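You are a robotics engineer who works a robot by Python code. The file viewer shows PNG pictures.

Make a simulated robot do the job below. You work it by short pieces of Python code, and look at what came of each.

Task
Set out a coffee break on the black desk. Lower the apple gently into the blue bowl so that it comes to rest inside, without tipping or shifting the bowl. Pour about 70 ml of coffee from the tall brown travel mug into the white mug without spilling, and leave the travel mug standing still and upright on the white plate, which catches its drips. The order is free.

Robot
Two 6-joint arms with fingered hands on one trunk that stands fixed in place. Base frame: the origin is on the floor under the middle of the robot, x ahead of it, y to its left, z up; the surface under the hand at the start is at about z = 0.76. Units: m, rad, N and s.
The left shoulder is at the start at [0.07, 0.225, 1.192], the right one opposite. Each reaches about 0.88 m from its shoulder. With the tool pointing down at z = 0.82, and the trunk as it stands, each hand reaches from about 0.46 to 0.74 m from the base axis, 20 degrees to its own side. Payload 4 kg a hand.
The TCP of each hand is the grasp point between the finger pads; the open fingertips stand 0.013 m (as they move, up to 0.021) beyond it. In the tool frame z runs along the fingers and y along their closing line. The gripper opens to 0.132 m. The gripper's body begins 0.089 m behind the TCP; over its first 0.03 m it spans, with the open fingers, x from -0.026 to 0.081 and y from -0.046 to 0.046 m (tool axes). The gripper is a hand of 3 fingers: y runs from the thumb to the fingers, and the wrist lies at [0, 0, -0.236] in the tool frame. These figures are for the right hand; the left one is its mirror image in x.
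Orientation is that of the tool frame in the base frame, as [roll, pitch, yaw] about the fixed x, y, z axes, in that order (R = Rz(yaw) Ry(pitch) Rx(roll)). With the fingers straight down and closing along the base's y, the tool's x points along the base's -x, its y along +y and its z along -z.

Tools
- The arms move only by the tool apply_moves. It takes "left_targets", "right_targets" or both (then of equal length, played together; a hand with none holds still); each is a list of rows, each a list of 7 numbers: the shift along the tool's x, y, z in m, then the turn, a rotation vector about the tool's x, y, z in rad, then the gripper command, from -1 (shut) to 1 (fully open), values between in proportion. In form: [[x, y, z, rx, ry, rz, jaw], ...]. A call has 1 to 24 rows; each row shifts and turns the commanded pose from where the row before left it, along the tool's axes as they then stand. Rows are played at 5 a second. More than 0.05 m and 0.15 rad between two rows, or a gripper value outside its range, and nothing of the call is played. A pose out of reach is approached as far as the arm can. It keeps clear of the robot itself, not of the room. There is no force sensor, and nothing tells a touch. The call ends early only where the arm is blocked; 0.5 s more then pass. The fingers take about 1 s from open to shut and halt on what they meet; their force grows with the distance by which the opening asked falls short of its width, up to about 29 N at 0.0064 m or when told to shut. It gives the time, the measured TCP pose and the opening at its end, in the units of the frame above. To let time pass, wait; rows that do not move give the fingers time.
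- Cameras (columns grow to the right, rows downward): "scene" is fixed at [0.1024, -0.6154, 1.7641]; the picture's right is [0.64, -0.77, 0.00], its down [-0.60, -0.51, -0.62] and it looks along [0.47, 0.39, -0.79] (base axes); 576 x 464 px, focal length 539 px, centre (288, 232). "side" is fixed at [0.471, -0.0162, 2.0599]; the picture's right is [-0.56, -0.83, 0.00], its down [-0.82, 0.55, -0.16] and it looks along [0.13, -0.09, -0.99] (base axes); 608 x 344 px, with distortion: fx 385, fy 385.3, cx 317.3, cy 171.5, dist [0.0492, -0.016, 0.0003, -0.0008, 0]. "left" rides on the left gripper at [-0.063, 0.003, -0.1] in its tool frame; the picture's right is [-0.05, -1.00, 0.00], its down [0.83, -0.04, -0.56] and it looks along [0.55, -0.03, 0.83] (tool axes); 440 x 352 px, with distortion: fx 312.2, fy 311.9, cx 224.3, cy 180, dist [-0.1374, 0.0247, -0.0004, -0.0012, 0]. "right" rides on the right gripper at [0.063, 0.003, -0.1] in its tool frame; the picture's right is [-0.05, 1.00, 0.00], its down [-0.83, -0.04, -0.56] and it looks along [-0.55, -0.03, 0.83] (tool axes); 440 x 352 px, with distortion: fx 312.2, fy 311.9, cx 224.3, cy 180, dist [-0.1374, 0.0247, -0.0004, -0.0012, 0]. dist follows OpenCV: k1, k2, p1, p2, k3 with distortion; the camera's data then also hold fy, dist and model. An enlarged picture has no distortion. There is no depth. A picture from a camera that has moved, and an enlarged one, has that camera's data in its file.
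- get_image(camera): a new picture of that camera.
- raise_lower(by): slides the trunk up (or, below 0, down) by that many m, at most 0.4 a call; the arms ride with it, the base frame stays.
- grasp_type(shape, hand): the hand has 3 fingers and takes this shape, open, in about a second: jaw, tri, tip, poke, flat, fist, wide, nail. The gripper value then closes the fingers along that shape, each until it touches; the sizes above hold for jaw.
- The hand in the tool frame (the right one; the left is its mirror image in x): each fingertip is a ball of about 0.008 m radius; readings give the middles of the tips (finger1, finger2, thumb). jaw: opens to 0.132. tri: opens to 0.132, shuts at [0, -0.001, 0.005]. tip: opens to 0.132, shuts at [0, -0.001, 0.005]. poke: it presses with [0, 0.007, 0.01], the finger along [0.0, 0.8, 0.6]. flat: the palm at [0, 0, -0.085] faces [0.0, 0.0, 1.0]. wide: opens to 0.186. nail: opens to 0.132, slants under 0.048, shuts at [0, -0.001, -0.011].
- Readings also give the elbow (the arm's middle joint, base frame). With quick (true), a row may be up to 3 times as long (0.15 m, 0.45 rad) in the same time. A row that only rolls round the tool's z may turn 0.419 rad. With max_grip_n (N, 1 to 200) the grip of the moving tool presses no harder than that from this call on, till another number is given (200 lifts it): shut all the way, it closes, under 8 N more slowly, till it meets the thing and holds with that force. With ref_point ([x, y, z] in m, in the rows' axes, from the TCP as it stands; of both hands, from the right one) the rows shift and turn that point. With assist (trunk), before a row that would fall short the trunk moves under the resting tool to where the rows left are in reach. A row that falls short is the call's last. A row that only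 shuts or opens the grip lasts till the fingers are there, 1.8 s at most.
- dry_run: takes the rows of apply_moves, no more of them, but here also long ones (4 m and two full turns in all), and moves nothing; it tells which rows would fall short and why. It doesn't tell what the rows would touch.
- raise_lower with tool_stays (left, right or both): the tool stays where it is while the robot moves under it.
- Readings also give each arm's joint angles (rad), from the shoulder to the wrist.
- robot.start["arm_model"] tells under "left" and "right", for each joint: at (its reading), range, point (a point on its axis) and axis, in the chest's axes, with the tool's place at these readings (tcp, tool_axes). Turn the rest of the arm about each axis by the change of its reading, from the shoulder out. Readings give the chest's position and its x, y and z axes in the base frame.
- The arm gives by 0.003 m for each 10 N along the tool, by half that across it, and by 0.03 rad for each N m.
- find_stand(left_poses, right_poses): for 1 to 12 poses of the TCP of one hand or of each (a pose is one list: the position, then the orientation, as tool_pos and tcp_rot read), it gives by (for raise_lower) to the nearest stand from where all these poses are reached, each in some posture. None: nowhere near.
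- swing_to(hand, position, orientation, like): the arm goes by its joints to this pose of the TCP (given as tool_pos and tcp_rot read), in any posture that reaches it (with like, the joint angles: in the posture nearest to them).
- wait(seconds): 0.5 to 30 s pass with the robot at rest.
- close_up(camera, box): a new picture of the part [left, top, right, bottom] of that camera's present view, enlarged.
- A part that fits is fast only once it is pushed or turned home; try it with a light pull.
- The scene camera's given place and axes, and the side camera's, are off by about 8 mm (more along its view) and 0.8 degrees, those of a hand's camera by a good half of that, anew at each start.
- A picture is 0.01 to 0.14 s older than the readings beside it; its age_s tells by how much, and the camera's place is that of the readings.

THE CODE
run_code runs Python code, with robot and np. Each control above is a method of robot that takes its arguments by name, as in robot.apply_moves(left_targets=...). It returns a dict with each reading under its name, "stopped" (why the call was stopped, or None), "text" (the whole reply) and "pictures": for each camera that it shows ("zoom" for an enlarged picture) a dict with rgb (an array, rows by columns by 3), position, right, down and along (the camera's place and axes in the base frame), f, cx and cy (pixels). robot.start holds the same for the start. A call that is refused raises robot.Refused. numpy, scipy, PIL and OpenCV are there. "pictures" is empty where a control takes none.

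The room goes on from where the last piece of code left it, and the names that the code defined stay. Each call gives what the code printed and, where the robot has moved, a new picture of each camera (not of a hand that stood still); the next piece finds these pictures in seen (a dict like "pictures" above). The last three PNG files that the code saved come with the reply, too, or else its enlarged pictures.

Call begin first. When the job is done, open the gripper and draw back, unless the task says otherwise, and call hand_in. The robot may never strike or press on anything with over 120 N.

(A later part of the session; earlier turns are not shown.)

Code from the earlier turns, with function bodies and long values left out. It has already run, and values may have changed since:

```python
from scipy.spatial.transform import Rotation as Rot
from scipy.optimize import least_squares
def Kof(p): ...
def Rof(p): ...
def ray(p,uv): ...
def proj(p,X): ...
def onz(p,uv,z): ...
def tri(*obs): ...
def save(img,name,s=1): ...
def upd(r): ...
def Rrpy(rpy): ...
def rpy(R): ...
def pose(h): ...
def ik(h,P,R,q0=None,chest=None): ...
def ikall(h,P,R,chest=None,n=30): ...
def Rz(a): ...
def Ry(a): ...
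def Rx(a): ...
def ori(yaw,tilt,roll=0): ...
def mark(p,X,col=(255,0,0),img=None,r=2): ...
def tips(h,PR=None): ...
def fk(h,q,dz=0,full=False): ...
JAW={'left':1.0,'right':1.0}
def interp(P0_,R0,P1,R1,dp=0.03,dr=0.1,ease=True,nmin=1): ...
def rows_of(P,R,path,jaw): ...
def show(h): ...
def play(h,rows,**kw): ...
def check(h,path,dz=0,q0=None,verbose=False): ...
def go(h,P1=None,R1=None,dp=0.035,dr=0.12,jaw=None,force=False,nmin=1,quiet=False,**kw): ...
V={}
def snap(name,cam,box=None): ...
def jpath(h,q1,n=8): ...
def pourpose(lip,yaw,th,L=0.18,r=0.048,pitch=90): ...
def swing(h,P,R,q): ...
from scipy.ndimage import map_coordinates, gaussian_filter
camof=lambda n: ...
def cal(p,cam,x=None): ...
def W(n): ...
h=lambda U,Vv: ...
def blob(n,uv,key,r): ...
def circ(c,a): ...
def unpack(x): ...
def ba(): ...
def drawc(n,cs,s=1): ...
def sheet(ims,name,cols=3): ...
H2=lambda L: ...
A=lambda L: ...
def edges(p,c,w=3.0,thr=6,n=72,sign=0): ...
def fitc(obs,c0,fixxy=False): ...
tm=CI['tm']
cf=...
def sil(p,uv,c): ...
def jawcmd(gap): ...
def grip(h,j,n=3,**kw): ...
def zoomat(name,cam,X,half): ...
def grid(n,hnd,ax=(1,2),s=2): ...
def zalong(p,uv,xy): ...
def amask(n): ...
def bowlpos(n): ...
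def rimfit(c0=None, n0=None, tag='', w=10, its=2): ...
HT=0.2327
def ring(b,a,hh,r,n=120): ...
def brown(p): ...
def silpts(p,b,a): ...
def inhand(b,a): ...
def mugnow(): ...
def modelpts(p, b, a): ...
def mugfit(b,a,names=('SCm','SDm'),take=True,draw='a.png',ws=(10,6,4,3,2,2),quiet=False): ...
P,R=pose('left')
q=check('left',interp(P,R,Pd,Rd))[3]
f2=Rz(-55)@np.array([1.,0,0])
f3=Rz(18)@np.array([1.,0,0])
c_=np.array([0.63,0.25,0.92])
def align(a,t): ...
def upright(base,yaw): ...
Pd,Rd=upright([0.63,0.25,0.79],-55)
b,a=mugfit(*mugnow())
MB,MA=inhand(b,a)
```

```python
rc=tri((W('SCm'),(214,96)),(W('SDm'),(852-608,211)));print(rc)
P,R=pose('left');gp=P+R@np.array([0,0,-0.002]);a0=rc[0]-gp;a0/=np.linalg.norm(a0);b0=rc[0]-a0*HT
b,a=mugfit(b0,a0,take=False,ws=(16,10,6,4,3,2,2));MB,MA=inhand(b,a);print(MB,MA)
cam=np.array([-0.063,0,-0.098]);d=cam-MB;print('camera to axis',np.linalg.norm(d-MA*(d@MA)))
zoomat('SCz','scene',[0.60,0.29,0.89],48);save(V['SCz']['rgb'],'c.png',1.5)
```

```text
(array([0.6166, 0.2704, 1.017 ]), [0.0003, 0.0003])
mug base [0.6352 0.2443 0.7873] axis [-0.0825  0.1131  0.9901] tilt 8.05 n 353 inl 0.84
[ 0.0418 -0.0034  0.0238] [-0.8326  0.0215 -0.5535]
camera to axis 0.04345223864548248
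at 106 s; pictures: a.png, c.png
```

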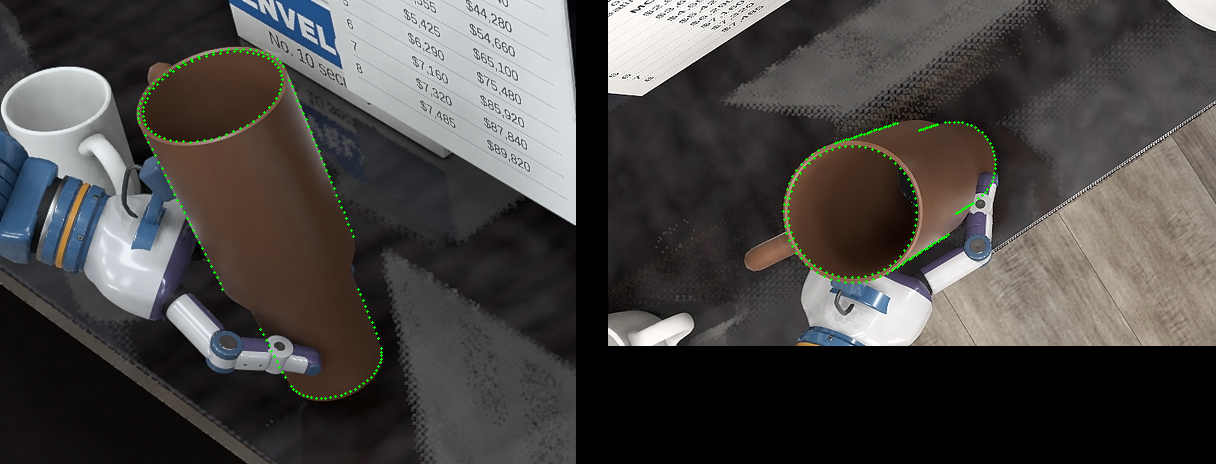

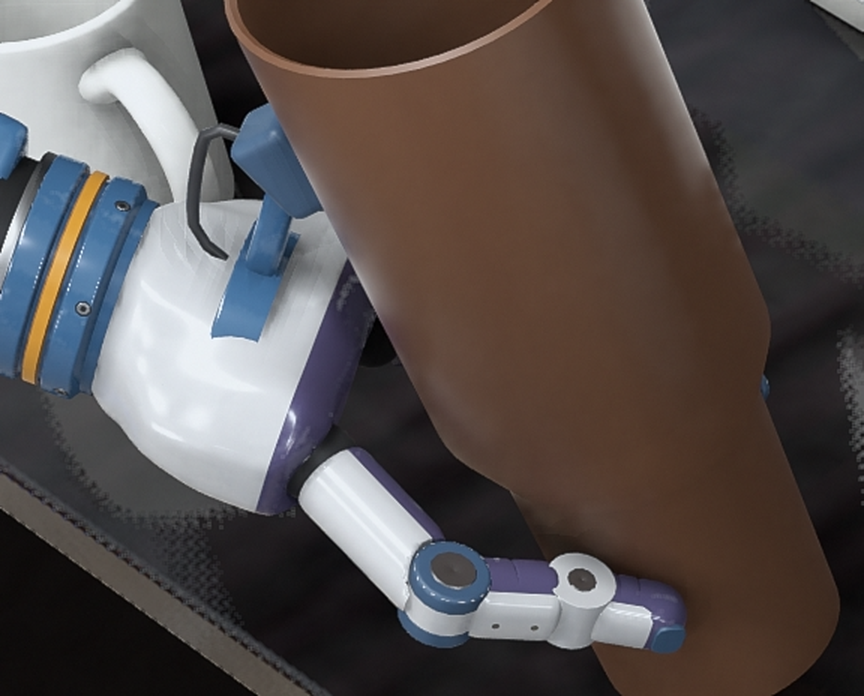

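```python
Pd,Rd=upright([0.63,0.25,0.769],-55);print(Pd,rpy(Rd))
go('left',Pd,Rd,dp=0.006,dr=0.03)
b,a=mugfit(*mugnow());MB,MA=inhand(b,a);print(MB,MA)
```

```text
[0.6338 0.2486 0.8171] [3.1027 0.9838 2.1428]
left t 107.5 P [0.6347 0.2494 0.8177] rpy [3.112 0.983 2.144] gap 0.0605 q [1.644, 0.424, 0.0, 1.253, -1.646, 0.941, 1.997] chest [0.0245, 0.0009, 1.2501]
   err [0.0009 0.0008 0.0006] [-0.121   0.2717 -0.3734]
mug base [0.6299 0.2493 0.7682] axis [0.0104 0.0084 0.9999] tilt 0.77 n 344 inl 0.79
[ 0.0426 -0.0048  0.0252] [-0.8313  0.0297 -0.555 ]
at 108 s; pictures: scene, left, side, a.png
```

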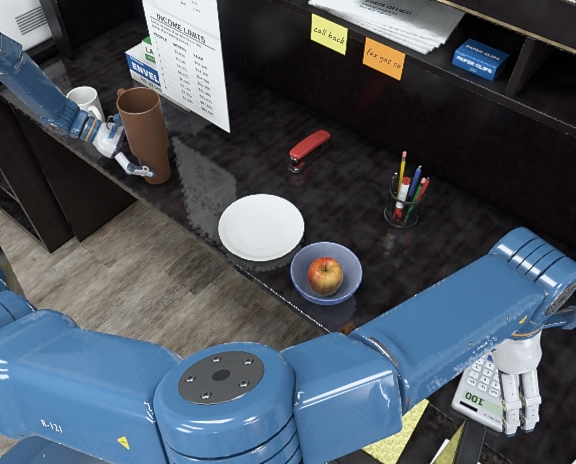

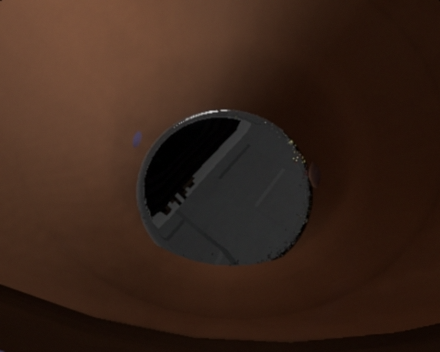

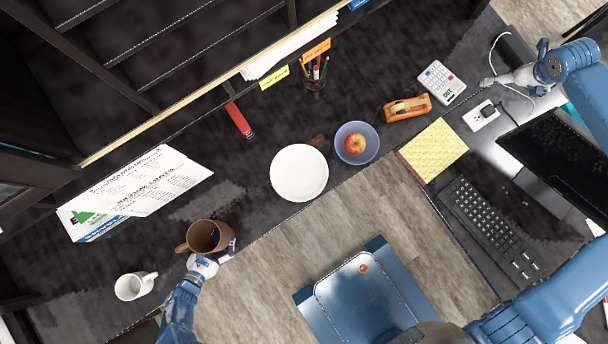

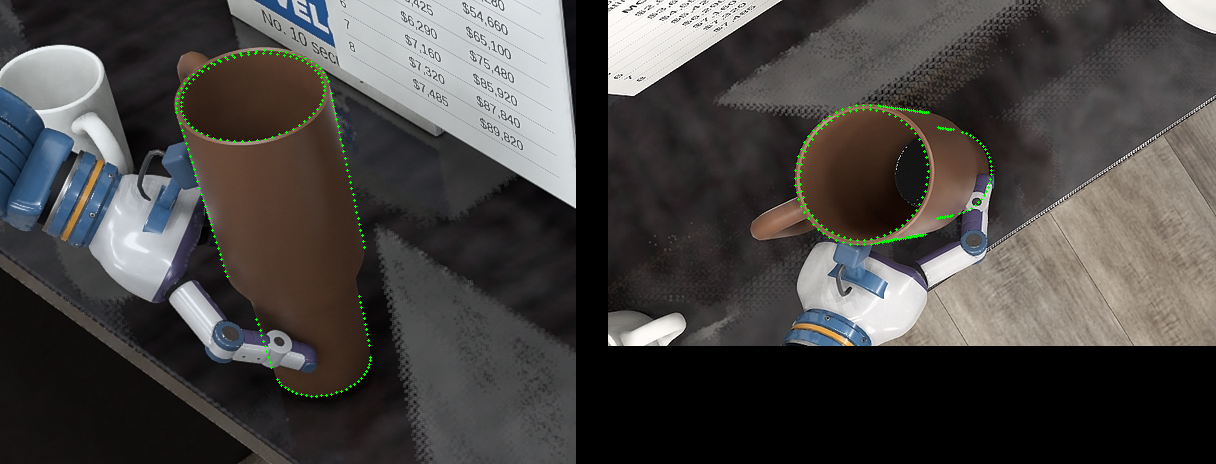

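```python
def shift(h,d,n=4,jaw=None,**kw):
    P,R=pose(h);d=R.T@np.array(d,float)
    if jaw is not None: JAW[h]=jaw
    s=np.linspace(0,1,n+1);s=s*s*(3-2*s)
    r=play(h,[[*map(float,d*x),0,0,0,JAW[h]] for x in np.diff(s)],**kw);show(h);return r
shift('left',[0,0,-0.008],6)
b,a=mugfit(*mugnow(),draw='b.png');print(inhand(b,a))
play('left',[[0,0,0,0,0,0,jawcmd(g_)] for g_ in(0.058,0.062,0.066,0.070,0.074,0.078,0.08,0.08)]);JAW['left']=jawcmd(0.08);show('left')
b,a=mugfit(b,a)
```

```text
left t 109.0 P [0.6333 0.2485 0.8095] rpy [3.11  0.983 2.144] gap 0.0605 q [1.616, 0.417, 0.0, 1.23, -1.635, 0.949, 1.993] chest [0.0243, 0.0009, 1.2501]
mug base [0.6267 0.2461 0.7637] axis [0.0174 0.0192 0.9997] tilt 1.49 n 320 inl 0.88
(array([ 0.039 , -0.0076,  0.0239]), array([-0.8282,  0.0427, -0.5588]))
left t 112.0 P [0.6333 0.2489 0.8098] rpy [3.106 0.983 2.14 ] gap 0.0793 q [1.616, 0.417, 0.0, 1.227, -1.637, 0.948, 1.995] chest [0.024, 0.0001, 1.2509]
mug base [0.6304 0.2498 0.7612] axis [0.0032 0.0006 1.    ] tilt 0.19 n 329 inl 0.96
at 112 s; pictures: scene, left, side, b.png, a.png
```

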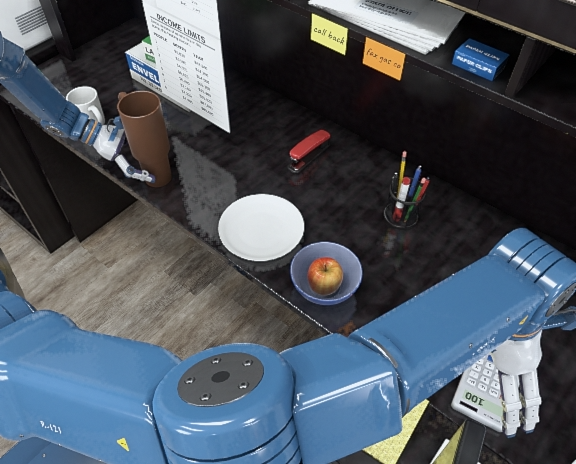

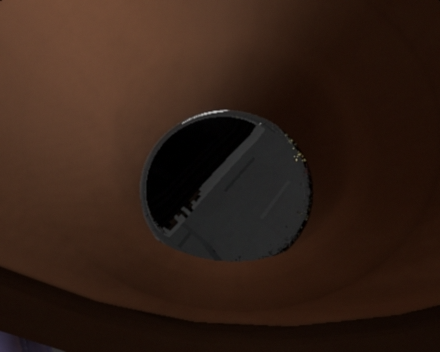

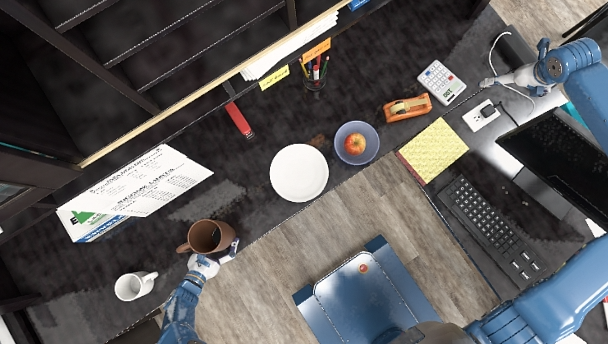

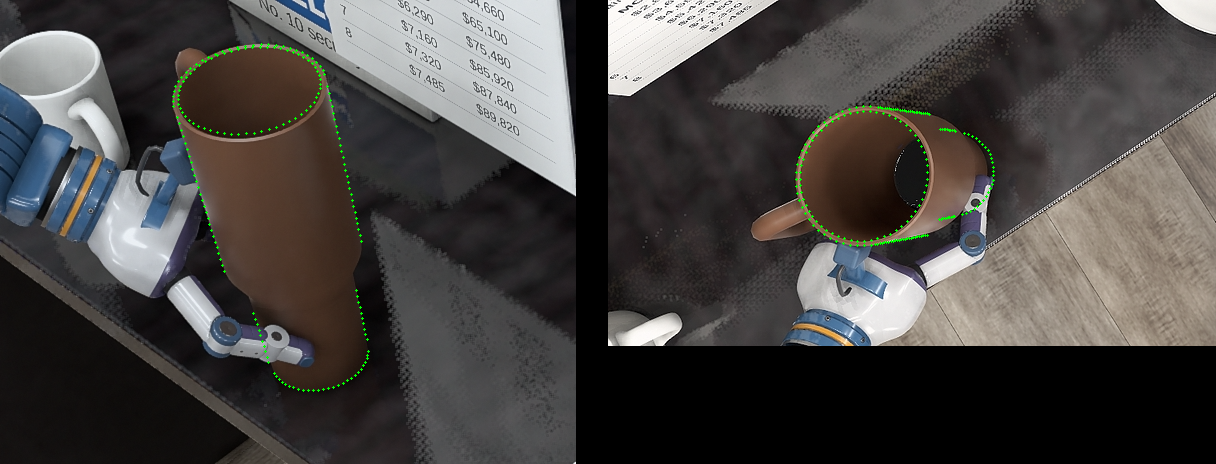

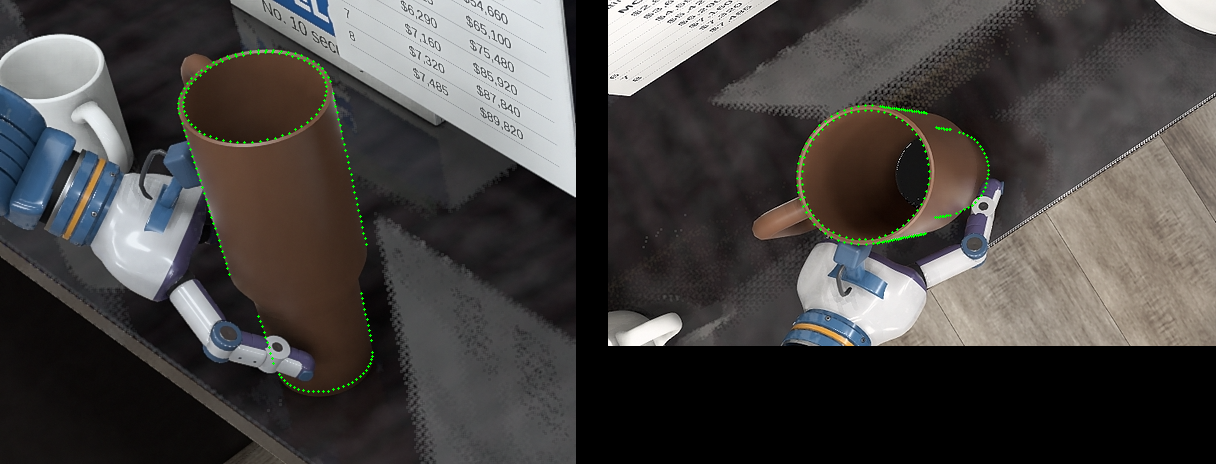

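```python
TB=b.copy();f2=Rz(-55)@np.array([1.,0,0])
shift('left',-0.010*f2+[0,0,-0.010],5)
grip('left',jawcmd(0.092),2)
P,R=pose('left')
go('left',P-0.105*f2,ori(-55,63),dp=0.015,dr=0.04)
b,a=mugfit(TB,[0,0,1.]);TB=b.copy()
```

```text
left t 113.2 P [0.6275 0.2566 0.8019] rpy [3.107 0.983 2.139] gap 0.0793 q [1.587, 0.429, 0.0, 1.203, -1.641, 0.963, 1.99] chest [0.024, 0.0001, 1.2509]
left gap 0.092 [[-0.0117, 0.0545, 0.0067], [0.0129, 0.0541, 0.0046], [-0.0002, -0.0547, 0.0046]]
left t 117.0 P [0.5685 0.3435 0.7997] rpy [3.136 1.097 2.181] gap 0.092 q [1.494, 0.646, 0.0, 1.143, -1.749, 1.192, 1.946] chest [0.024, -0.0, 1.2509]
   err [ 0.0011  0.001  -0.0024] [ 0.2037 -0.0355  0.2474]
mug base [0.6304 0.2497 0.7612] axis [0.003  0.0011 1.    ] tilt 0.19 n 332 inl 0.95
at 117 s; pictures: scene, left, side, a.png
```

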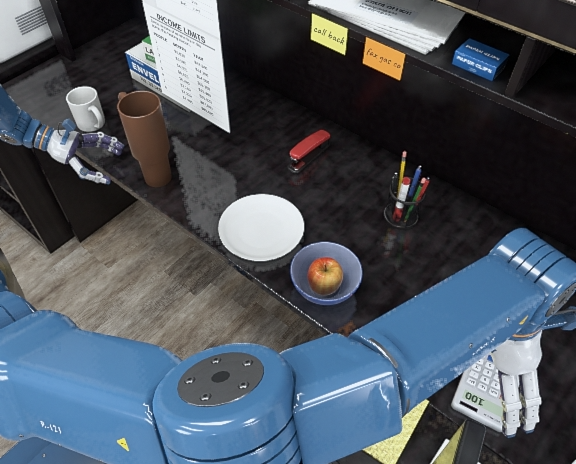

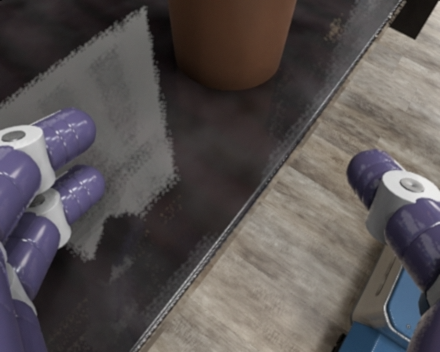

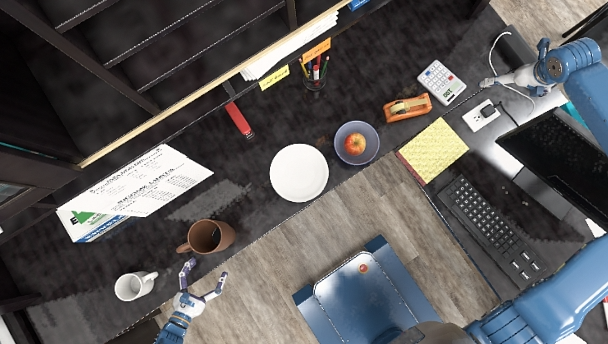

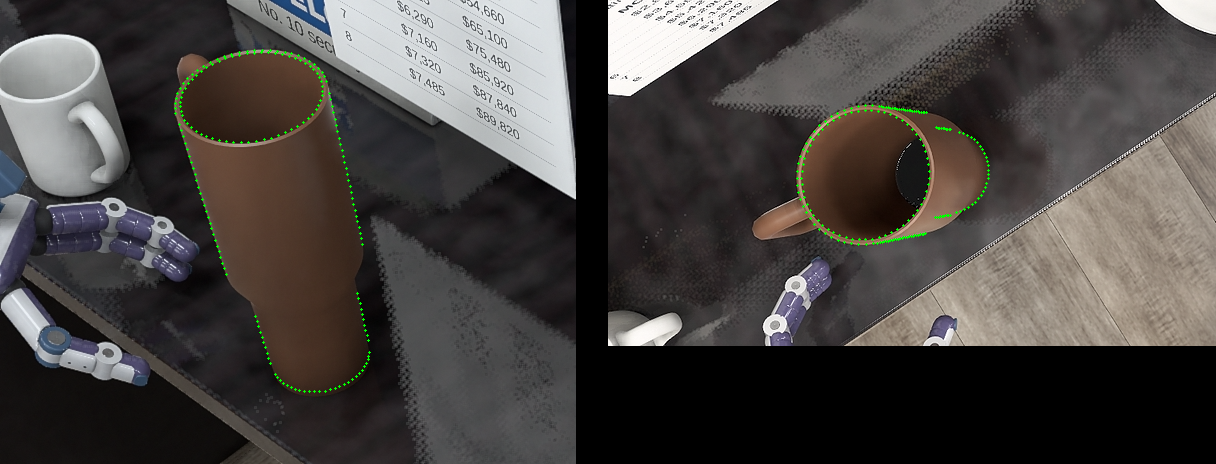

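```python
hd=onz(W('SDm'),(148,231),0.972);print('handle dir',np.degrees(np.arctan2(*(hd-TB)[[1,0]])),np.linalg.norm((hd-TB)[:2]))
YG=25;f3=Rz(YG)@np.array([1.,0,0]);G=np.array([TB[0]+0.0004,TB[1],0.761+0.148]);Rg=ori(YG,90)
P,R=pose('left')
w1=np.array([0.535,0.33,0.87]);R1=ori(-30,75);w2=np.array([0.52,0.25,0.90]);R2=ori(0,88);w3=G-0.095*f3
path=interp(P,R,w1,R1)+interp(w1,R1,w2,R2)+interp(w2,R2,w3,Rg)+interp(w3,Rg,G,Rg)
print(check('left',path))
for Pp,Rp in path[:-4:2]:
    t=Pp+np.array([[0,0.074,0.005],[0,-0.075,0.005]])@Rp.T;print(Pp,np.linalg.norm((t-TB)[:,:2],axis=1),np.linalg.norm((t-hd)[:,:2],axis=1))
```

```text
handle dir 81.53368751002502 0.08945260482080615
(np.float64(0.0106), np.float64(0.226), np.float64(0.0), array([ 1.6149, -0.2319,  0.    ,  1.6639,  0.6692,  1.6211,  1.6181]))
[0.5671 0.3429 0.8027] [0.1334 0.1293] [0.0472 0.1411]
[0.5579 0.3392 0.8219] [0.1376 0.129 ] [0.056  0.1474]
[0.5456 0.3343 0.8478] [0.1446 0.129 ] [0.0711 0.155 ]
[0.5364 0.3306 0.867 ] [0.1509 0.1293] [0.084 0.16 ]
[0.5345 0.3273 0.871 ] [0.1507 0.1284] [0.0861 0.1618]
[0.5311 0.3093 0.8778] [0.1428 0.1237] [0.0884 0.1692]
[0.5263 0.2834 0.8875] [0.1339 0.1225] [0.0979 0.1823]
[0.5219 0.2601 0.8962] [0.1295 0.1264] [0.112  0.1957]
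[0.52 0.25 0.9 ] [0.129  0.1292] [0.1195 0.2017]
[0.5249 0.242  0.9018] [0.1259 0.1248] [0.1221 0.2014]
[0.535  0.2255 0.9055] [0.1202 0.1188] [0.1295 0.2021]
[0.5434 0.2118 0.9085] [0.1166 0.117 ] [0.1375 0.2039]
[0.5537 0.2137 0.909 ] [0.1087 0.1096] [0.1291 0.1977]
at 117 s; pictures: none, as the robot has not moved
```

```python
def atmug(d,y): return G-d*(Rz(y)@np.array([1.,0,0])),ori(y,90)
P,R=pose('left')
wps=[(w1,R1),(w2,R2),atmug(0.085,10),atmug(0.045,20),atmug(-0.002,25)]
path=[];a_=(P,R)
for w in wps: path+=interp(*a_,*w);a_=w
c=check('left',path);print(c)
if c[0]<0.001:
    go('left',*wps[0],dp=0.025,dr=0.1)
    go('left',*wps[1],dp=0.03,dr=0.1,jaw=1.0)
    go('left',*wps[2],dp=0.02,dr=0.08)
    go('left',*wps[3],dp=0.02,dr=0.08)
    go('left',*wps[4],dp=0.015,dr=0.08)
    b,a=mugfit(TB,[0,0,1.]);print(inhand(b,a))
```

```text
(np.float64(0.0074), np.float64(0.229), np.float64(0.0), array([ 1.6148, -0.2281,  0.    ,  1.6588,  0.6652,  1.6175,  1.6147]))
at 117 s; pictures: none, as the robot has not moved
```

```python
print(check('left',path[::2],verbose=True))
for dz in(0.03,0.05): print(dz,check('left',path,dz))
```

```text
[0.5671 0.3429 0.8027] [ 1.5059  0.6561  0.      1.1723 -1.7295  1.1868  1.924 ] 0.0 elbow [0.346  0.4208 1.1985]
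[0.5579 0.3392 0.8219] [ 1.5905  0.7142  0.      1.3656 -1.6171  1.1639  1.7821] 0.0 elbow [0.3376 0.4353 1.22  ]
[0.5456 0.3343 0.8478] [ 1.6738  0.7862  0.      1.5835 -1.457   1.1776  1.6013] 0.0 elbow [0.3234 0.4523 1.239 ]
[0.5364 0.3306 0.867 ] [ 1.7159  0.8286  0.      1.7242 -1.3353  1.2242  1.478 ] 0.0 elbow [0.3139 0.4618 1.2475]
[0.5345 0.3273 0.871 ] [ 1.7169  0.8236  0.      1.7627 -1.2828  1.2545  1.4375] 0.0 elbow [0.3151 0.4607 1.2478]
[0.5311 0.3093 0.8778] [ 1.6769  0.7265  0.      1.8649 -1.0627  1.4232  1.3262] 0.0 elbow [0.3367 0.4383 1.2409]
[0.5263 0.2834 0.8875] [ 1.602   0.5022  0.      1.9675 -0.7212  1.7294  1.2982] 0.0 elbow [0.3769 0.3793 1.2233]
[0.5219 0.2601 0.8962] [ 1.5451  0.2427  0.      2.0125 -0.3355  1.9721  1.4201] 0.0 elbow [0.4053 0.3016 1.2058]
[0.52 0.25 0.9 ] [ 1.5451  0.1329  0.      2.0189 -0.1515  2.0071  1.5054] 0.0074 elbow [0.4119 0.2668 1.2055]
[0.5401 0.2388 0.9067] [ 1.5545 -0.07    0.      1.9778  0.219   1.9952  1.661 ] 0.0 elbow [0.4144 0.2015 1.2084]
[0.5579 0.2348 0.909 ] [ 1.5785 -0.1703  0.      1.9242  0.4147  1.9077  1.7133] 0.0 elbow [0.4114 0.1694 1.2162]
[0.5886 0.2343 0.909 ] [ 1.6068 -0.2585  0.      1.8113  0.6192  1.7518  1.7038] 0.0 elbow [0.4062 0.1416 1.2251]
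[0.6212 0.2463 0.909 ] [ 1.6152 -0.236   0.      1.7013  0.6522  1.6515  1.6399] 0.0 elbow [0.4082 0.1486 1.2277]
(np.float64(0.0074), np.float64(0.386), np.float64(0.0), array([ 1.6152, -0.236 ,  0.    ,  1.7013,  0.6522,  1.6515,  1.6399]))
0.03 (np.float64(0.0044), np.float64(0.208), np.float64(0.0), array([ 1.519 , -0.2069,  0.    ,  1.556 ,  0.6437,  1.6232,  1.5921]))
0.05 (np.float64(0.001), np.float64(0.208), np.float64(0.0), array([ 1.4542, -0.1939,  0.    ,  1.4814,  0.6292,  1.6214,  1.5756]))
at 117 s; pictures: none, as the robot has not moved
```

```python
wps=[(w1,R1),(w2,ori(0,78)),(atmug(0.08,10)[0],ori(10,86)),atmug(0.045,20),atmug(-0.002,25)]
path=[];a_=pose('left')
for w in wps: path+=interp(*a_,*w);a_=w
c=check('left',path);print(c)
if c[0]<0.001:
    go('left',*wps[0],dp=0.025,dr=0.1)
    go('left',*wps[1],dp=0.03,dr=0.1,jaw=1.0)
    go('left',*wps[2],dp=0.02,dr=0.08)
    go('left',*wps[3],dp=0.02,dr=0.08)
    go('left',*wps[4],dp=0.015,dr=0.08)
    b,a=mugfit(TB,[0,0,1.]);print(inhand(b,a))
```

```text
(np.float64(0.0), np.float64(0.216), np.float64(0.117), array([ 1.6148, -0.2281,  0.    ,  1.6588,  0.6652,  1.6175,  1.6147]))
left t 119.1 P [0.5366 0.3297 0.8704] rpy [3.139 1.313 2.614] gap 0.092 q [1.723, 0.829, 0.0, 1.745, -1.312, 1.237, 1.459] chest [0.0242, 0.0001, 1.2509]
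   err [ 0.0016 -0.0003  0.0004] [-0.0821 -0.2175 -0.0853]
left t 121.3 P [0.5184 0.252  0.8987] rpy [-3.124  1.363 -3.127] gap 0.131 q [1.653, 0.157, 0.0, 2.147, -0.162, 1.868, 1.484] chest [0.0239, 0.0003, 1.2509]
   err [-0.0016  0.002  -0.0013] [-0.2081 -0.0957 -0.15  ]
left t 122.7 P [0.5526 0.2329 0.9097] rpy [ 3.088  1.498 -3.022] gap 0.131 q [1.628, -0.148, 0.0, 2.005, 0.335, 1.874, 1.7] chest [0.0241, -0.0001, 1.2509]
   err [ 0.0005 -0.0029  0.0007] [ 0.1913  0.2011 -0.085 ]
left t 124.0 P [0.5888 0.237  0.9082] rpy [-2.277  1.566 -1.926] gap 0.131 q [1.611, -0.257, 0.0, 1.817, 0.618, 1.751, 1.709] chest [0.024, -0.0, 1.2509]
   err [ 0.0002  0.0027 -0.0008] [-0.2576  0.0958  0.1108]
left t 125.4 P [0.6316 0.2498 0.91  ] rpy [1.317 1.566 1.759] gap 0.131 q [1.62, -0.239, 0.0, 1.663, 0.679, 1.618, 1.613] chest [0.0239, -0.0001, 1.2509]
   err [-0.0011 -0.0007  0.001 ] [0.2701 0.0507 0.3247]
mug base [0.6275 0.2455 0.7618] axis [0.0171 0.0206 0.9996] tilt 1.53 n 319 inl 0.85
(array([ 0.1482, -0.0028, -0.0057]), array([-0.9995,  0.016 ,  0.0255]))
at 125 s; pictures: scene, left, side, a.png
```

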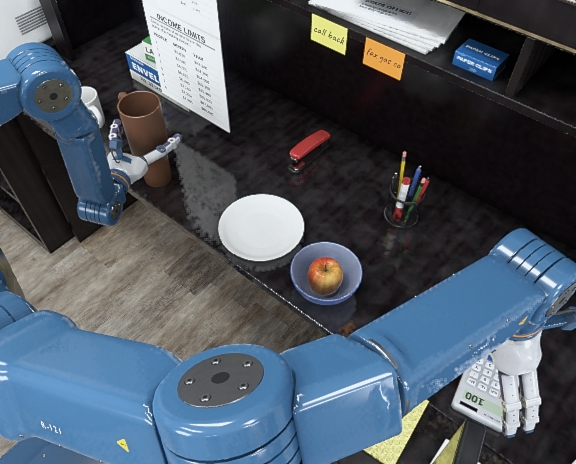

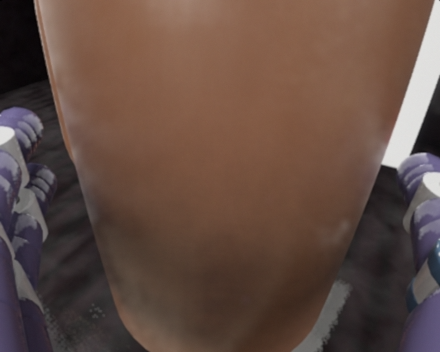

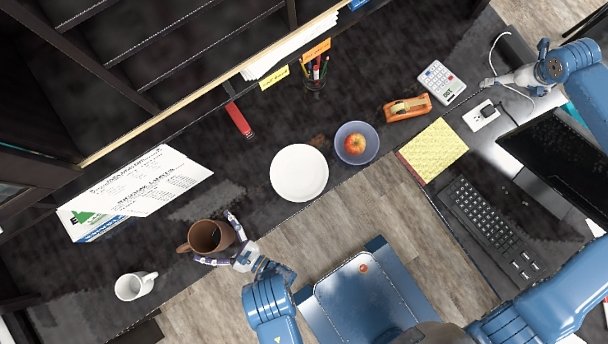

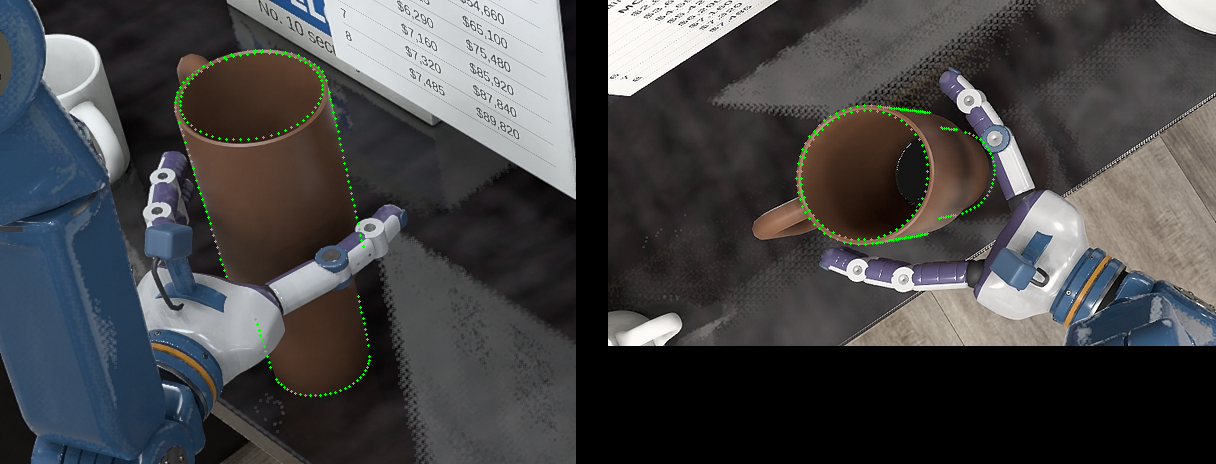

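```python
mugfit1=mugfit
def score(b,a,names):
    sc=0;n=0
    for nm in names:
        p=W(nm);im=gaussian_filter(np.sqrt(p['rgb'].astype(float)+4)*16,(0.8,0.8,0));X,Tn,kind=modelpts(p,b,a);u=proj(p,X);t=proj(p,X+1e-4*Tn)-u;t/=np.linalg.norm(t,axis=1)[:,None];nn=np.c_[t[:,1],-t[:,0]]
        g=np.linalg.norm([map_coordinates(im[...,k],(u+0.5*nn).T[::-1],order=1,mode='nearest')-map_coordinates(im[...,k],(u-0.5*nn).T[::-1],order=1,mode='nearest') for k in range(3)],axis=0)
        sc+=np.minimum(g,20).sum();n+=len(g)
    return sc/n
def mugfit(b,a,names=('SCm','SDm'),take=True,draw='a.png',n=10,sa=0.025):
    b=np.array(b,float);a=np.array(a,float)
    if take: zoomat('SCm','scene',b+a*0.12,80);zoomat('SDm','side',b+a*0.12,76)
    rs=np.random.RandomState(1);res=[]
    for i in range(n):
        a1=a+rs.randn(3)*sa*(i>0);a1/=np.linalg.norm(a1);b1=b+a*0.2-a1*0.2+rs.randn(3)*0.001*(i>0)
        b1,a1=mugfit1(b1,a1,names,False,None,(10,6,4,3,2,2) if i%2 else (4,3,2,2,2),True);sc=score(b1,a1,names);res.append((sc,b1,a1))
        if i==n//2: _,b,a=max(res,key=lambda r:r[0])
    sc,b,a=max(res,key=lambda r:r[0])
    if draw: sheet([mark(W(nm),modelpts(W(nm),b,a)[0],(0,255,0),None,1) for nm in names],draw,2)
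    print('mug base',b,'axis',a,'tilt',round(np.degrees(np.arccos(a[2])),2),'score',round(sc,2),np.round(sorted([r[0] for r in res])[::-1][:5],1))
    return b,a
b,a=mugfit(TB,[0,0,1.],take=False,draw=None)
shift('left',0.006*f3,4,jaw=jawcmd(0.112))
grip('left',-1,1,max_grip_n=7)
grip('left',-1,3,max_grip_n=200);show('left')
b,a=mugfit(TB,[0,0,1.]);MB,MA=inhand(b,a);print(MB,MA);snap('L12','left')
```

```text
mug base [0.6306 0.2499 0.7612] axis [0.0022 0.0001 1.    ] tilt 0.13 score 16.05 [16.1 16.  16.  16.  14.6]
left t 127.6 P [0.6373 0.2521 0.9099] rpy [1.441 1.564 1.882] gap 0.111 q [1.62, -0.223, 0.0, 1.649, 0.663, 1.606, 1.602] chest [0.024, -0.0, 1.2509]
left gap 0.0831 [[-0.012, 0.0489, 0.0051], [0.0115, 0.0476, 0.0047], [-0.0004, -0.0532, 0.0041]]
left gap 0.0801 [[-0.0119, 0.0478, 0.0047], [0.0123, 0.048, 0.0054], [0.0001, -0.0505, 0.0037]]
left t 130.8 P [0.6376 0.2532 0.9099] rpy [1.414 1.567 1.852] gap 0.0801 q [1.62, -0.225, 0.0, 1.651, 0.665, 1.607, 1.604] chest [0.0242, 0.0002, 1.2509]
mug base [0.6304 0.2501 0.7612] axis [ 0.0009 -0.003   1.    ] tilt 0.18 score 15.85 [15.9 15.9 15.8 15.8 15.8]
[ 0.1486 -0.0003 -0.0079] [-1.      0.0006  0.0001]
at 131 s; pictures: scene, left, side, a.png
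```

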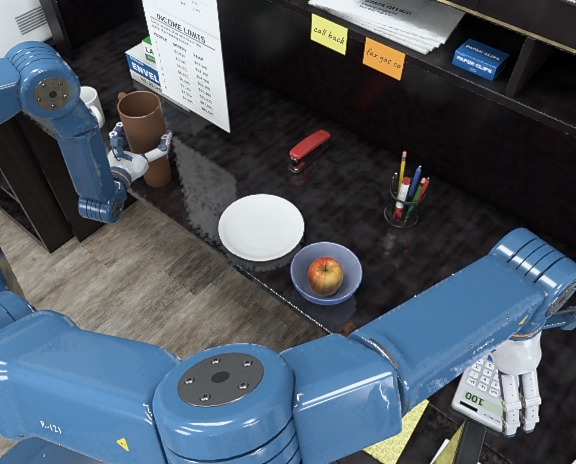

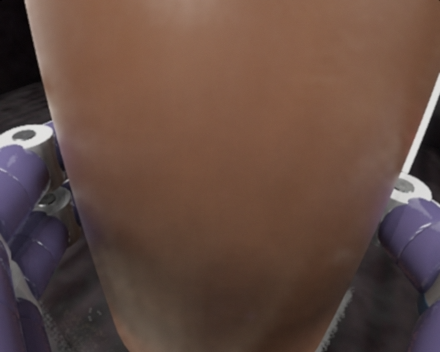

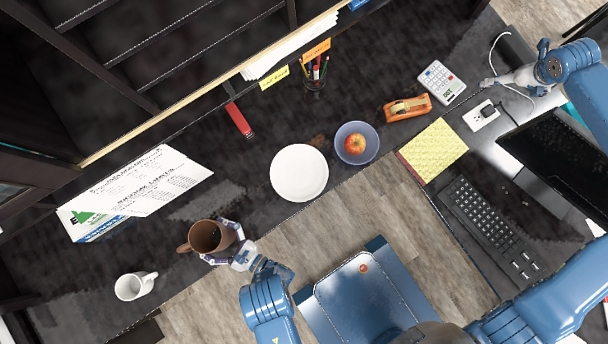

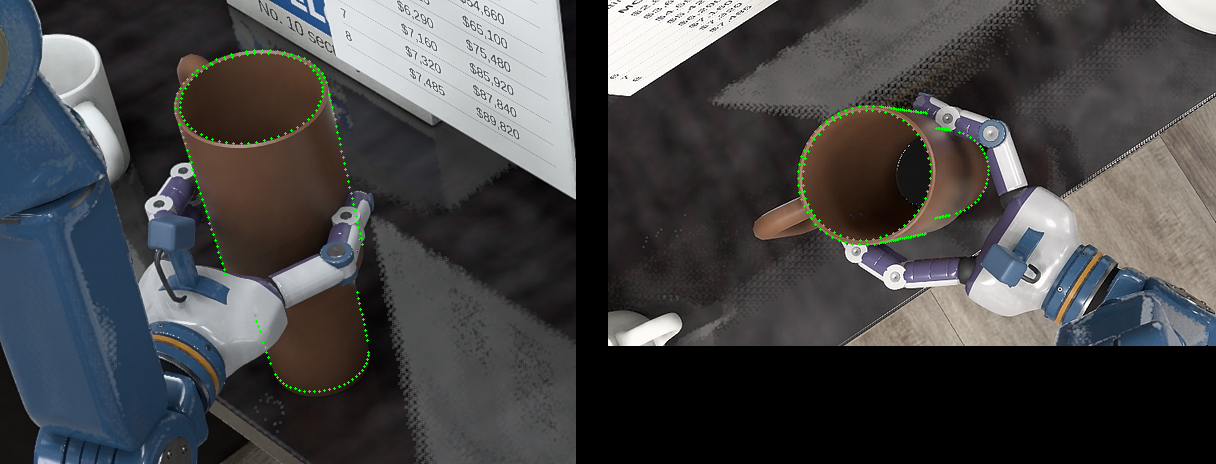

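```python
shift('left',[0,0,0.02],6)
b,a=mugfit(*mugnow(),draw=None);print(inhand(b,a))
upd(robot.wait(seconds=4));show('left')
b,a=mugfit(b,a);MB,MA=inhand(b,a);print(MB,MA);snap('L13','left')
```

```text
left t 132.3 P [0.6368 0.2534 0.9301] rpy [0.948 1.564 1.386] gap 0.0797 q [1.684, -0.239, 0.0, 1.716, 0.675, 1.604, 1.616] chest [0.0252, 0.0017, 1.2508]
mug base [0.6311 0.2506 0.7808] axis [-0.0024 -0.0049  1.    ] tilt 0.31 score 15.5 [15.5 15.5 15.5 15.4 14.6]
(array([ 0.1492, -0.001 , -0.0069]), array([-1.    ,  0.0021, -0.0003]))
left t 136.3 P [0.636  0.252  0.9305] rpy [0.845 1.564 1.282] gap 0.0797 q [1.682, -0.241, 0.0, 1.716, 0.679, 1.606, 1.616] chest [0.0253, 0.0018, 1.2508]
mug base [0.6306 0.2496 0.7811] axis [-0.0017 -0.005   1.    ] tilt 0.3 score 15.48 [15.5 15.5 15.5 15.3 14.6]
[ 0.1494 -0.0006 -0.0066] [-1.      0.0013  0.0008]
at 136 s; pictures: scene, left, side, a.png
```

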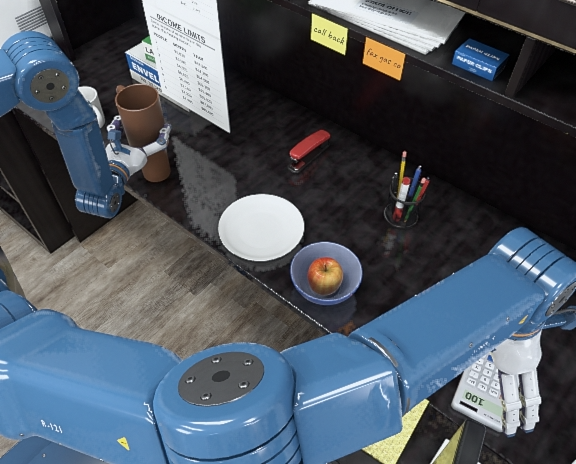

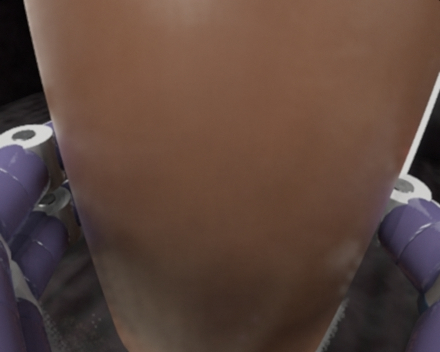

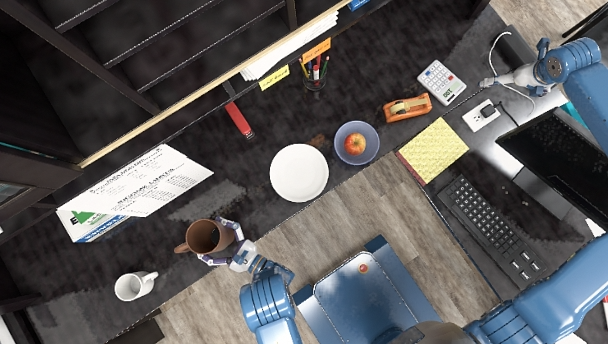

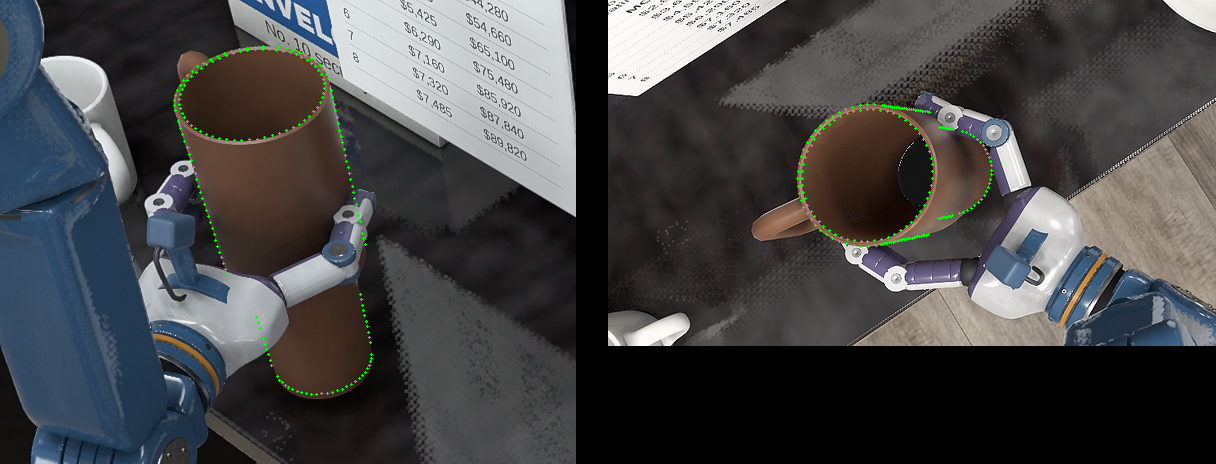

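```python
def rin(hh): return np.interp(hh,[0,0.075,0.093,HT],[0.0317,0.0325,0.0430,0.0437])
def retained(th,head=0.0,h0=0.005):
    t=np.radians(th);hh=np.linspace(h0,HT,800);r=rin(hh)
    d=-rin(HT)+((HT-hh)*np.cos(t)+head)/np.sin(t);d=np.clip(d,-r,r)
    Aa=r*r*np.arccos(-d/r)+d*np.sqrt(np.maximum(r*r-d*d,0));return np.trapezoid(Aa,hh)*1e6
print([(t,round(retained(t))) for t in range(76,90)])
print('coffee now about',np.pi*0.032**2*(cf[0][2]-0.766)*1e6)
YP=25
def lippose(lip,th,yaw=None):
    yaw=YP if yaw is None else yaw
    R=ori(yaw,90,th);R=R@align(MA,[-1,0,0]);at=R@MA;dn=np.array([0,0,-1.]);dn=dn-at*(dn@at);dn/=np.linalg.norm(dn)
    return np.array(lip)-(R@MB+at*HT+0.0467*dn),R
DIR=Rz(YP)@np.array([0,-1.,0]);WM=np.array([0.6527,0.5493,0.857])
LIP=WM-0.012*DIR+[0,0,0.015]
wps=[(np.array([0.635,0.27,0.98]),ori(15,90,55)),(np.array([0.62,0.45,0.98]),ori(20,90,58)),(lippose(LIP+[0,0,0.10],60)),lippose(LIP+[0,0,0.03],70),lippose(LIP,80),lippose(LIP,88)]
a_=pose('left');q=None
for w in wps:
    c=check('left',interp(*a_,*w),q0=q);q=c[3];a_=w;print(w[0],c)
go('left',*wps[0],dp=0.01,dr=0.07)
b,a=mugfit(*mugnow());print(inhand(b,a))
```

```text
[(76, 290), (77, 257), (78, 225), (79, 194), (80, 164), (81, 135), (82, 108), (83, 83), (84, 60), (85, 39), (86, 23), (87, 13), (88, 6), (89, 2)]
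coffee now about 111.51521274399627
[0.635 0.27  0.98 ] (np.float64(0.0), np.float64(0.095), np.float64(0.159), array([ 1.836 , -0.0714,  0.    ,  1.9352,  0.3331,  1.6784,  0.6661]))
[0.62 0.45 0.98] (np.float64(0.0), np.float64(0.1), np.float64(0.308), array([ 1.8698,  0.5843,  0.    ,  1.8626, -0.2147,  1.5939,  0.3971]))
[0.6131 0.6496 0.9712] (np.float64(0.0), np.float64(0.07), np.float64(0.423), array([ 1.8161,  0.946 ,  0.    ,  1.4208, -0.5207,  1.2362,  0.5016]))
[0.6136 0.6484 0.9178] (np.float64(0.0), np.float64(0.124), np.float64(0.706), array([ 1.558 ,  0.798 ,  0.    ,  1.2499, -0.3763,  1.3011,  0.4775]))
[0.6154 0.6447 0.9039] (np.float64(0.0), np.float64(0.071), np.float64(0.699), array([ 1.4974,  0.7585,  0.    ,  1.2049, -0.3318,  1.3086,  0.3297]))
[0.6176 0.6398 0.9162] (np.float64(0.0), np.float64(0.085), np.float64(0.698), array([ 1.558 ,  0.7781,  0.    ,  1.2609, -0.3548,  1.309 ,  0.1534]))
left t 141.1 P [0.6355 0.2705 0.9807] rpy [1.571 0.61  1.839] gap 0.0791 q [1.84, -0.07, 0.0, 1.934, 0.337, 1.672, 0.663] chest [0.0253, 0.0017, 1.2508]
   err [0.0005 0.0005 0.0007] [0.0453 0.0222 0.3602]
mug base [0.6001 0.3827 0.8882] axis [ 0.1988 -0.7781  0.5959] tilt 53.43 score 13.44 [13.4 13.4 13.4 13.4 13.2]
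(array([ 0.1493, -0.0085, -0.0044]), array([-0.9995,  0.0284, -0.0145]))
at 141 s; pictures: scene, left, side, a.png
```

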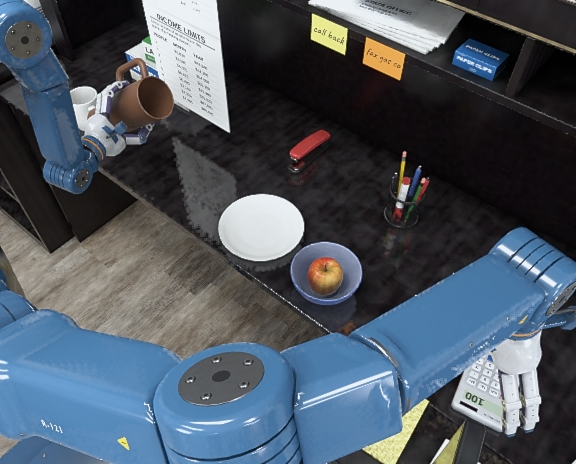

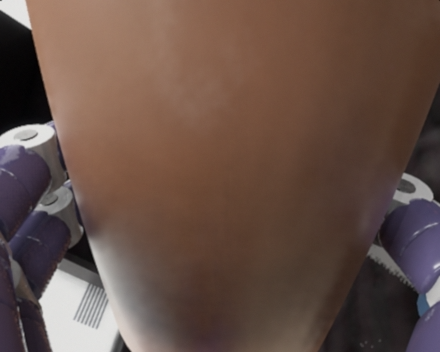

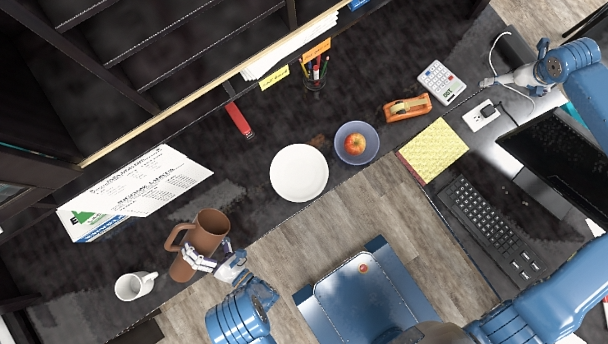

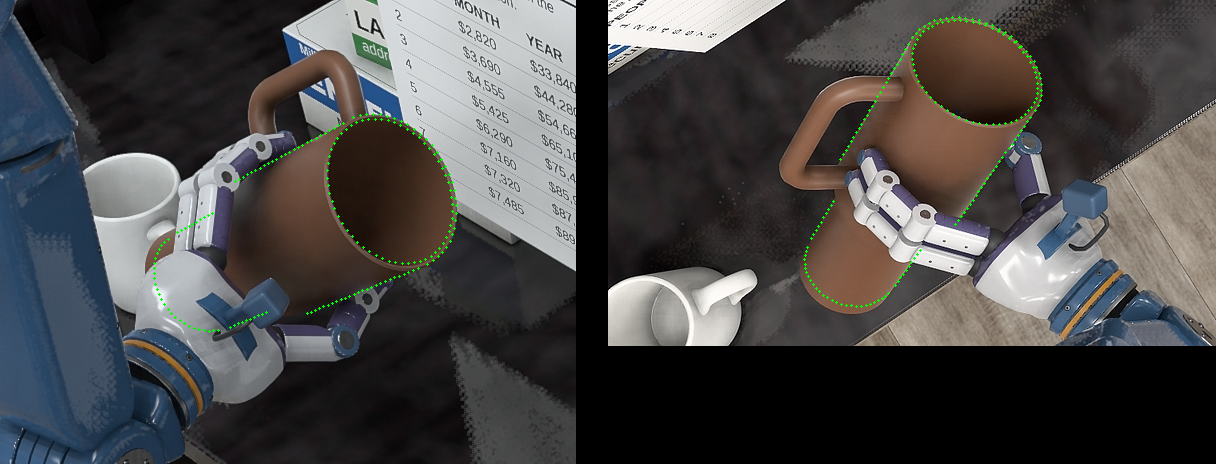

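```python
b,a=mugfit(b,Rot.from_rotvec(np.radians(1.8)*pose('left')[1][:,2]).apply(a),take=False,draw='b.png',n=14,sa=0.02);print(inhand(b,a))
MB,MA=inhand(b,a)
go('left',*wps[1],dp=0.02,dr=0.07)
go('left',*lippose(LIP+[0,0,0.10],60),dp=0.02,dr=0.07)
b,a=mugfit(*mugnow());print(inhand(b,a))
```

```text
mug base [0.6    0.3829 0.8883] axis [ 0.1992 -0.7789  0.5946] tilt 53.52 score 13.48 [13.5 13.4 13.4 13.4 13.4]
(array([ 0.1494, -0.0082, -0.0044]), array([-0.9995,  0.0268, -0.0143]))
left t 145.0 P [0.6215 0.4474 0.9782] rpy [1.575 0.562 1.915] gap 0.0791 q [1.869, 0.585, 0.0, 1.859, -0.222, 1.588, 0.401] chest [0.0252, 0.0021, 1.2508]
   err [ 0.0015 -0.0026 -0.0018] [-0.2576  0.1239 -0.4066]
left t 149.3 P [0.6115 0.6535 0.9767] rpy [1.574 0.501 2.021] gap 0.0791 q [1.852, 0.969, 0.0, 1.438, -0.524, 1.218, 0.452] chest [0.024, 0.001, 1.2521]
   err [-0.0009  0.0022  0.0022] [-0.1177 -0.3224 -0.0079]
mug base [0.5512 0.7667 0.9012] axis [ 0.3632 -0.7899  0.4941] tilt 60.39 score 12.74 [12.7 12.7 12.6 12.5 12.4]
(array([ 0.1487, -0.0046, -0.005 ]), array([-0.9997,  0.0158, -0.0167]))
at 149 s; pictures: scene, left, side, b.png, a.png
```

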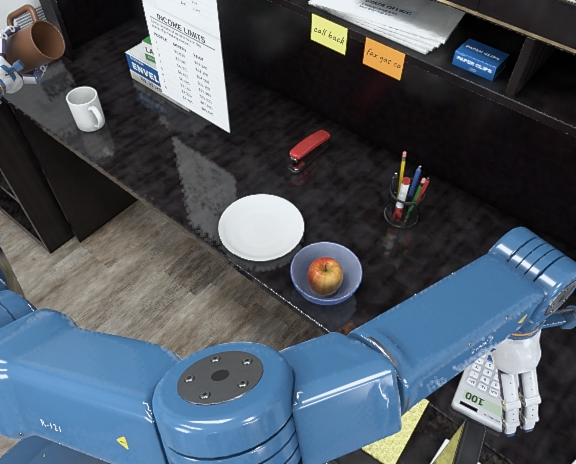

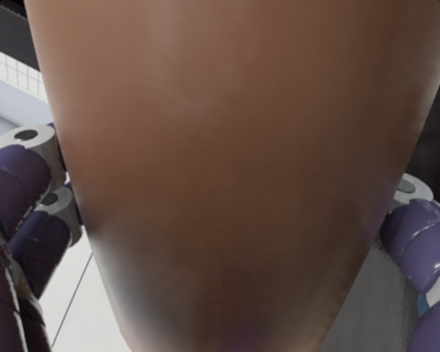

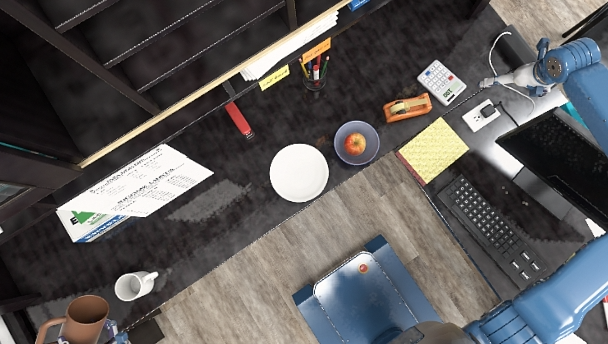

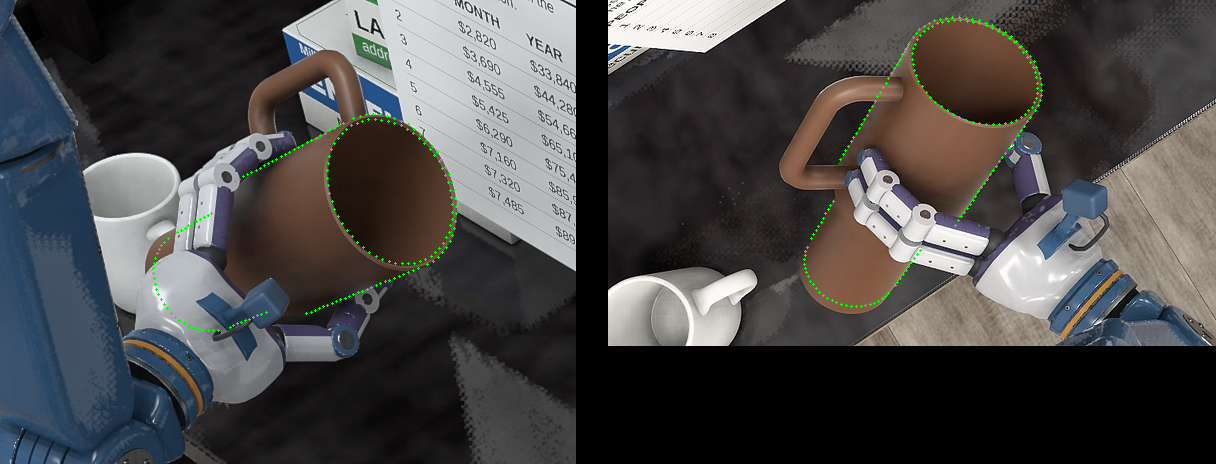

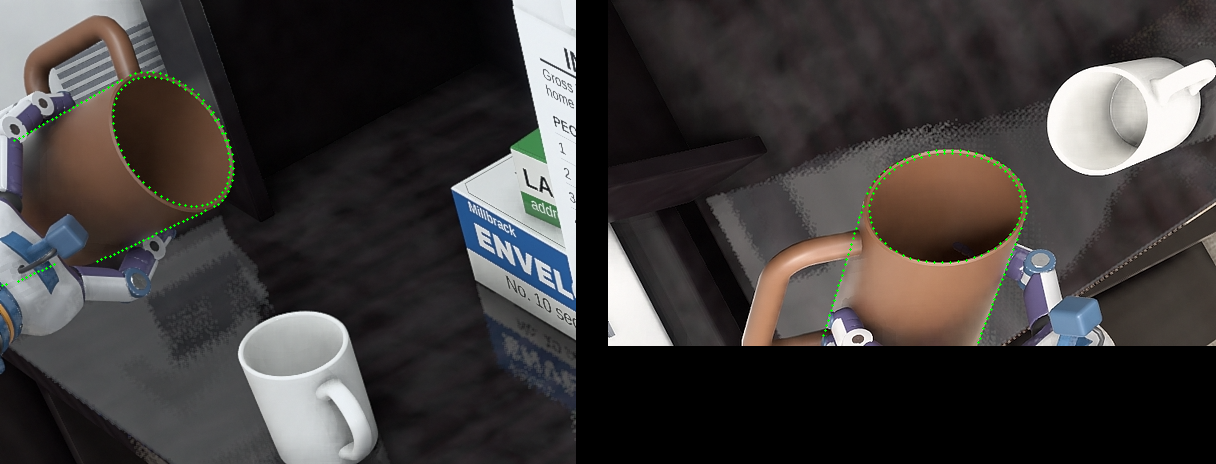

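```python
def lipof(b,a):
    dn=np.array([0,0,-1.]);dn=dn-a*(dn@a);dn/=np.linalg.norm(dn);return b+a*HT+0.0467*dn
def liprep(b,a):
    l=lipof(b,a);d=l-WM;print('lip along',round(d@DIR*1000,1),'across',round(d@np.cross([0,0,1],DIR)*1000,1),'height',round(d[2]*1000,1),'dir',np.degrees(np.arctan2(a[1],a[0])).round(1))
MB,MA=inhand(b,a)
go('left',*lippose(LIP+[0,0,0.025],72),dp=0.012,dr=0.04)
b,a=mugfit(*mugnow());print(inhand(b,a));liprep(b,a)
```

```text
left t 151.2 P [0.6135 0.6502 0.9164] rpy [1.578 0.294 2.03 ] gap 0.0791 q [1.562, 0.792, 0.0, 1.251, -0.349, 1.292, 0.412] chest [0.0241, 0.0009, 1.2521]
   err [-0.0007  0.0007 -0.0012] [0.1745 0.2033 0.2752]
mug base [0.5477 0.7731 0.8686] axis [ 0.4046 -0.8599  0.3112] tilt 71.87 score 12.36 [12.4 12.4 12.4 12.4 12.4]
(array([ 0.1472, -0.0054, -0.0045]), array([-0.9996,  0.0224, -0.0186]))
lip along -11.5 across 0.2 height 39.7 dir -64.8
at 151 s; pictures: scene, left, side, a.png
```

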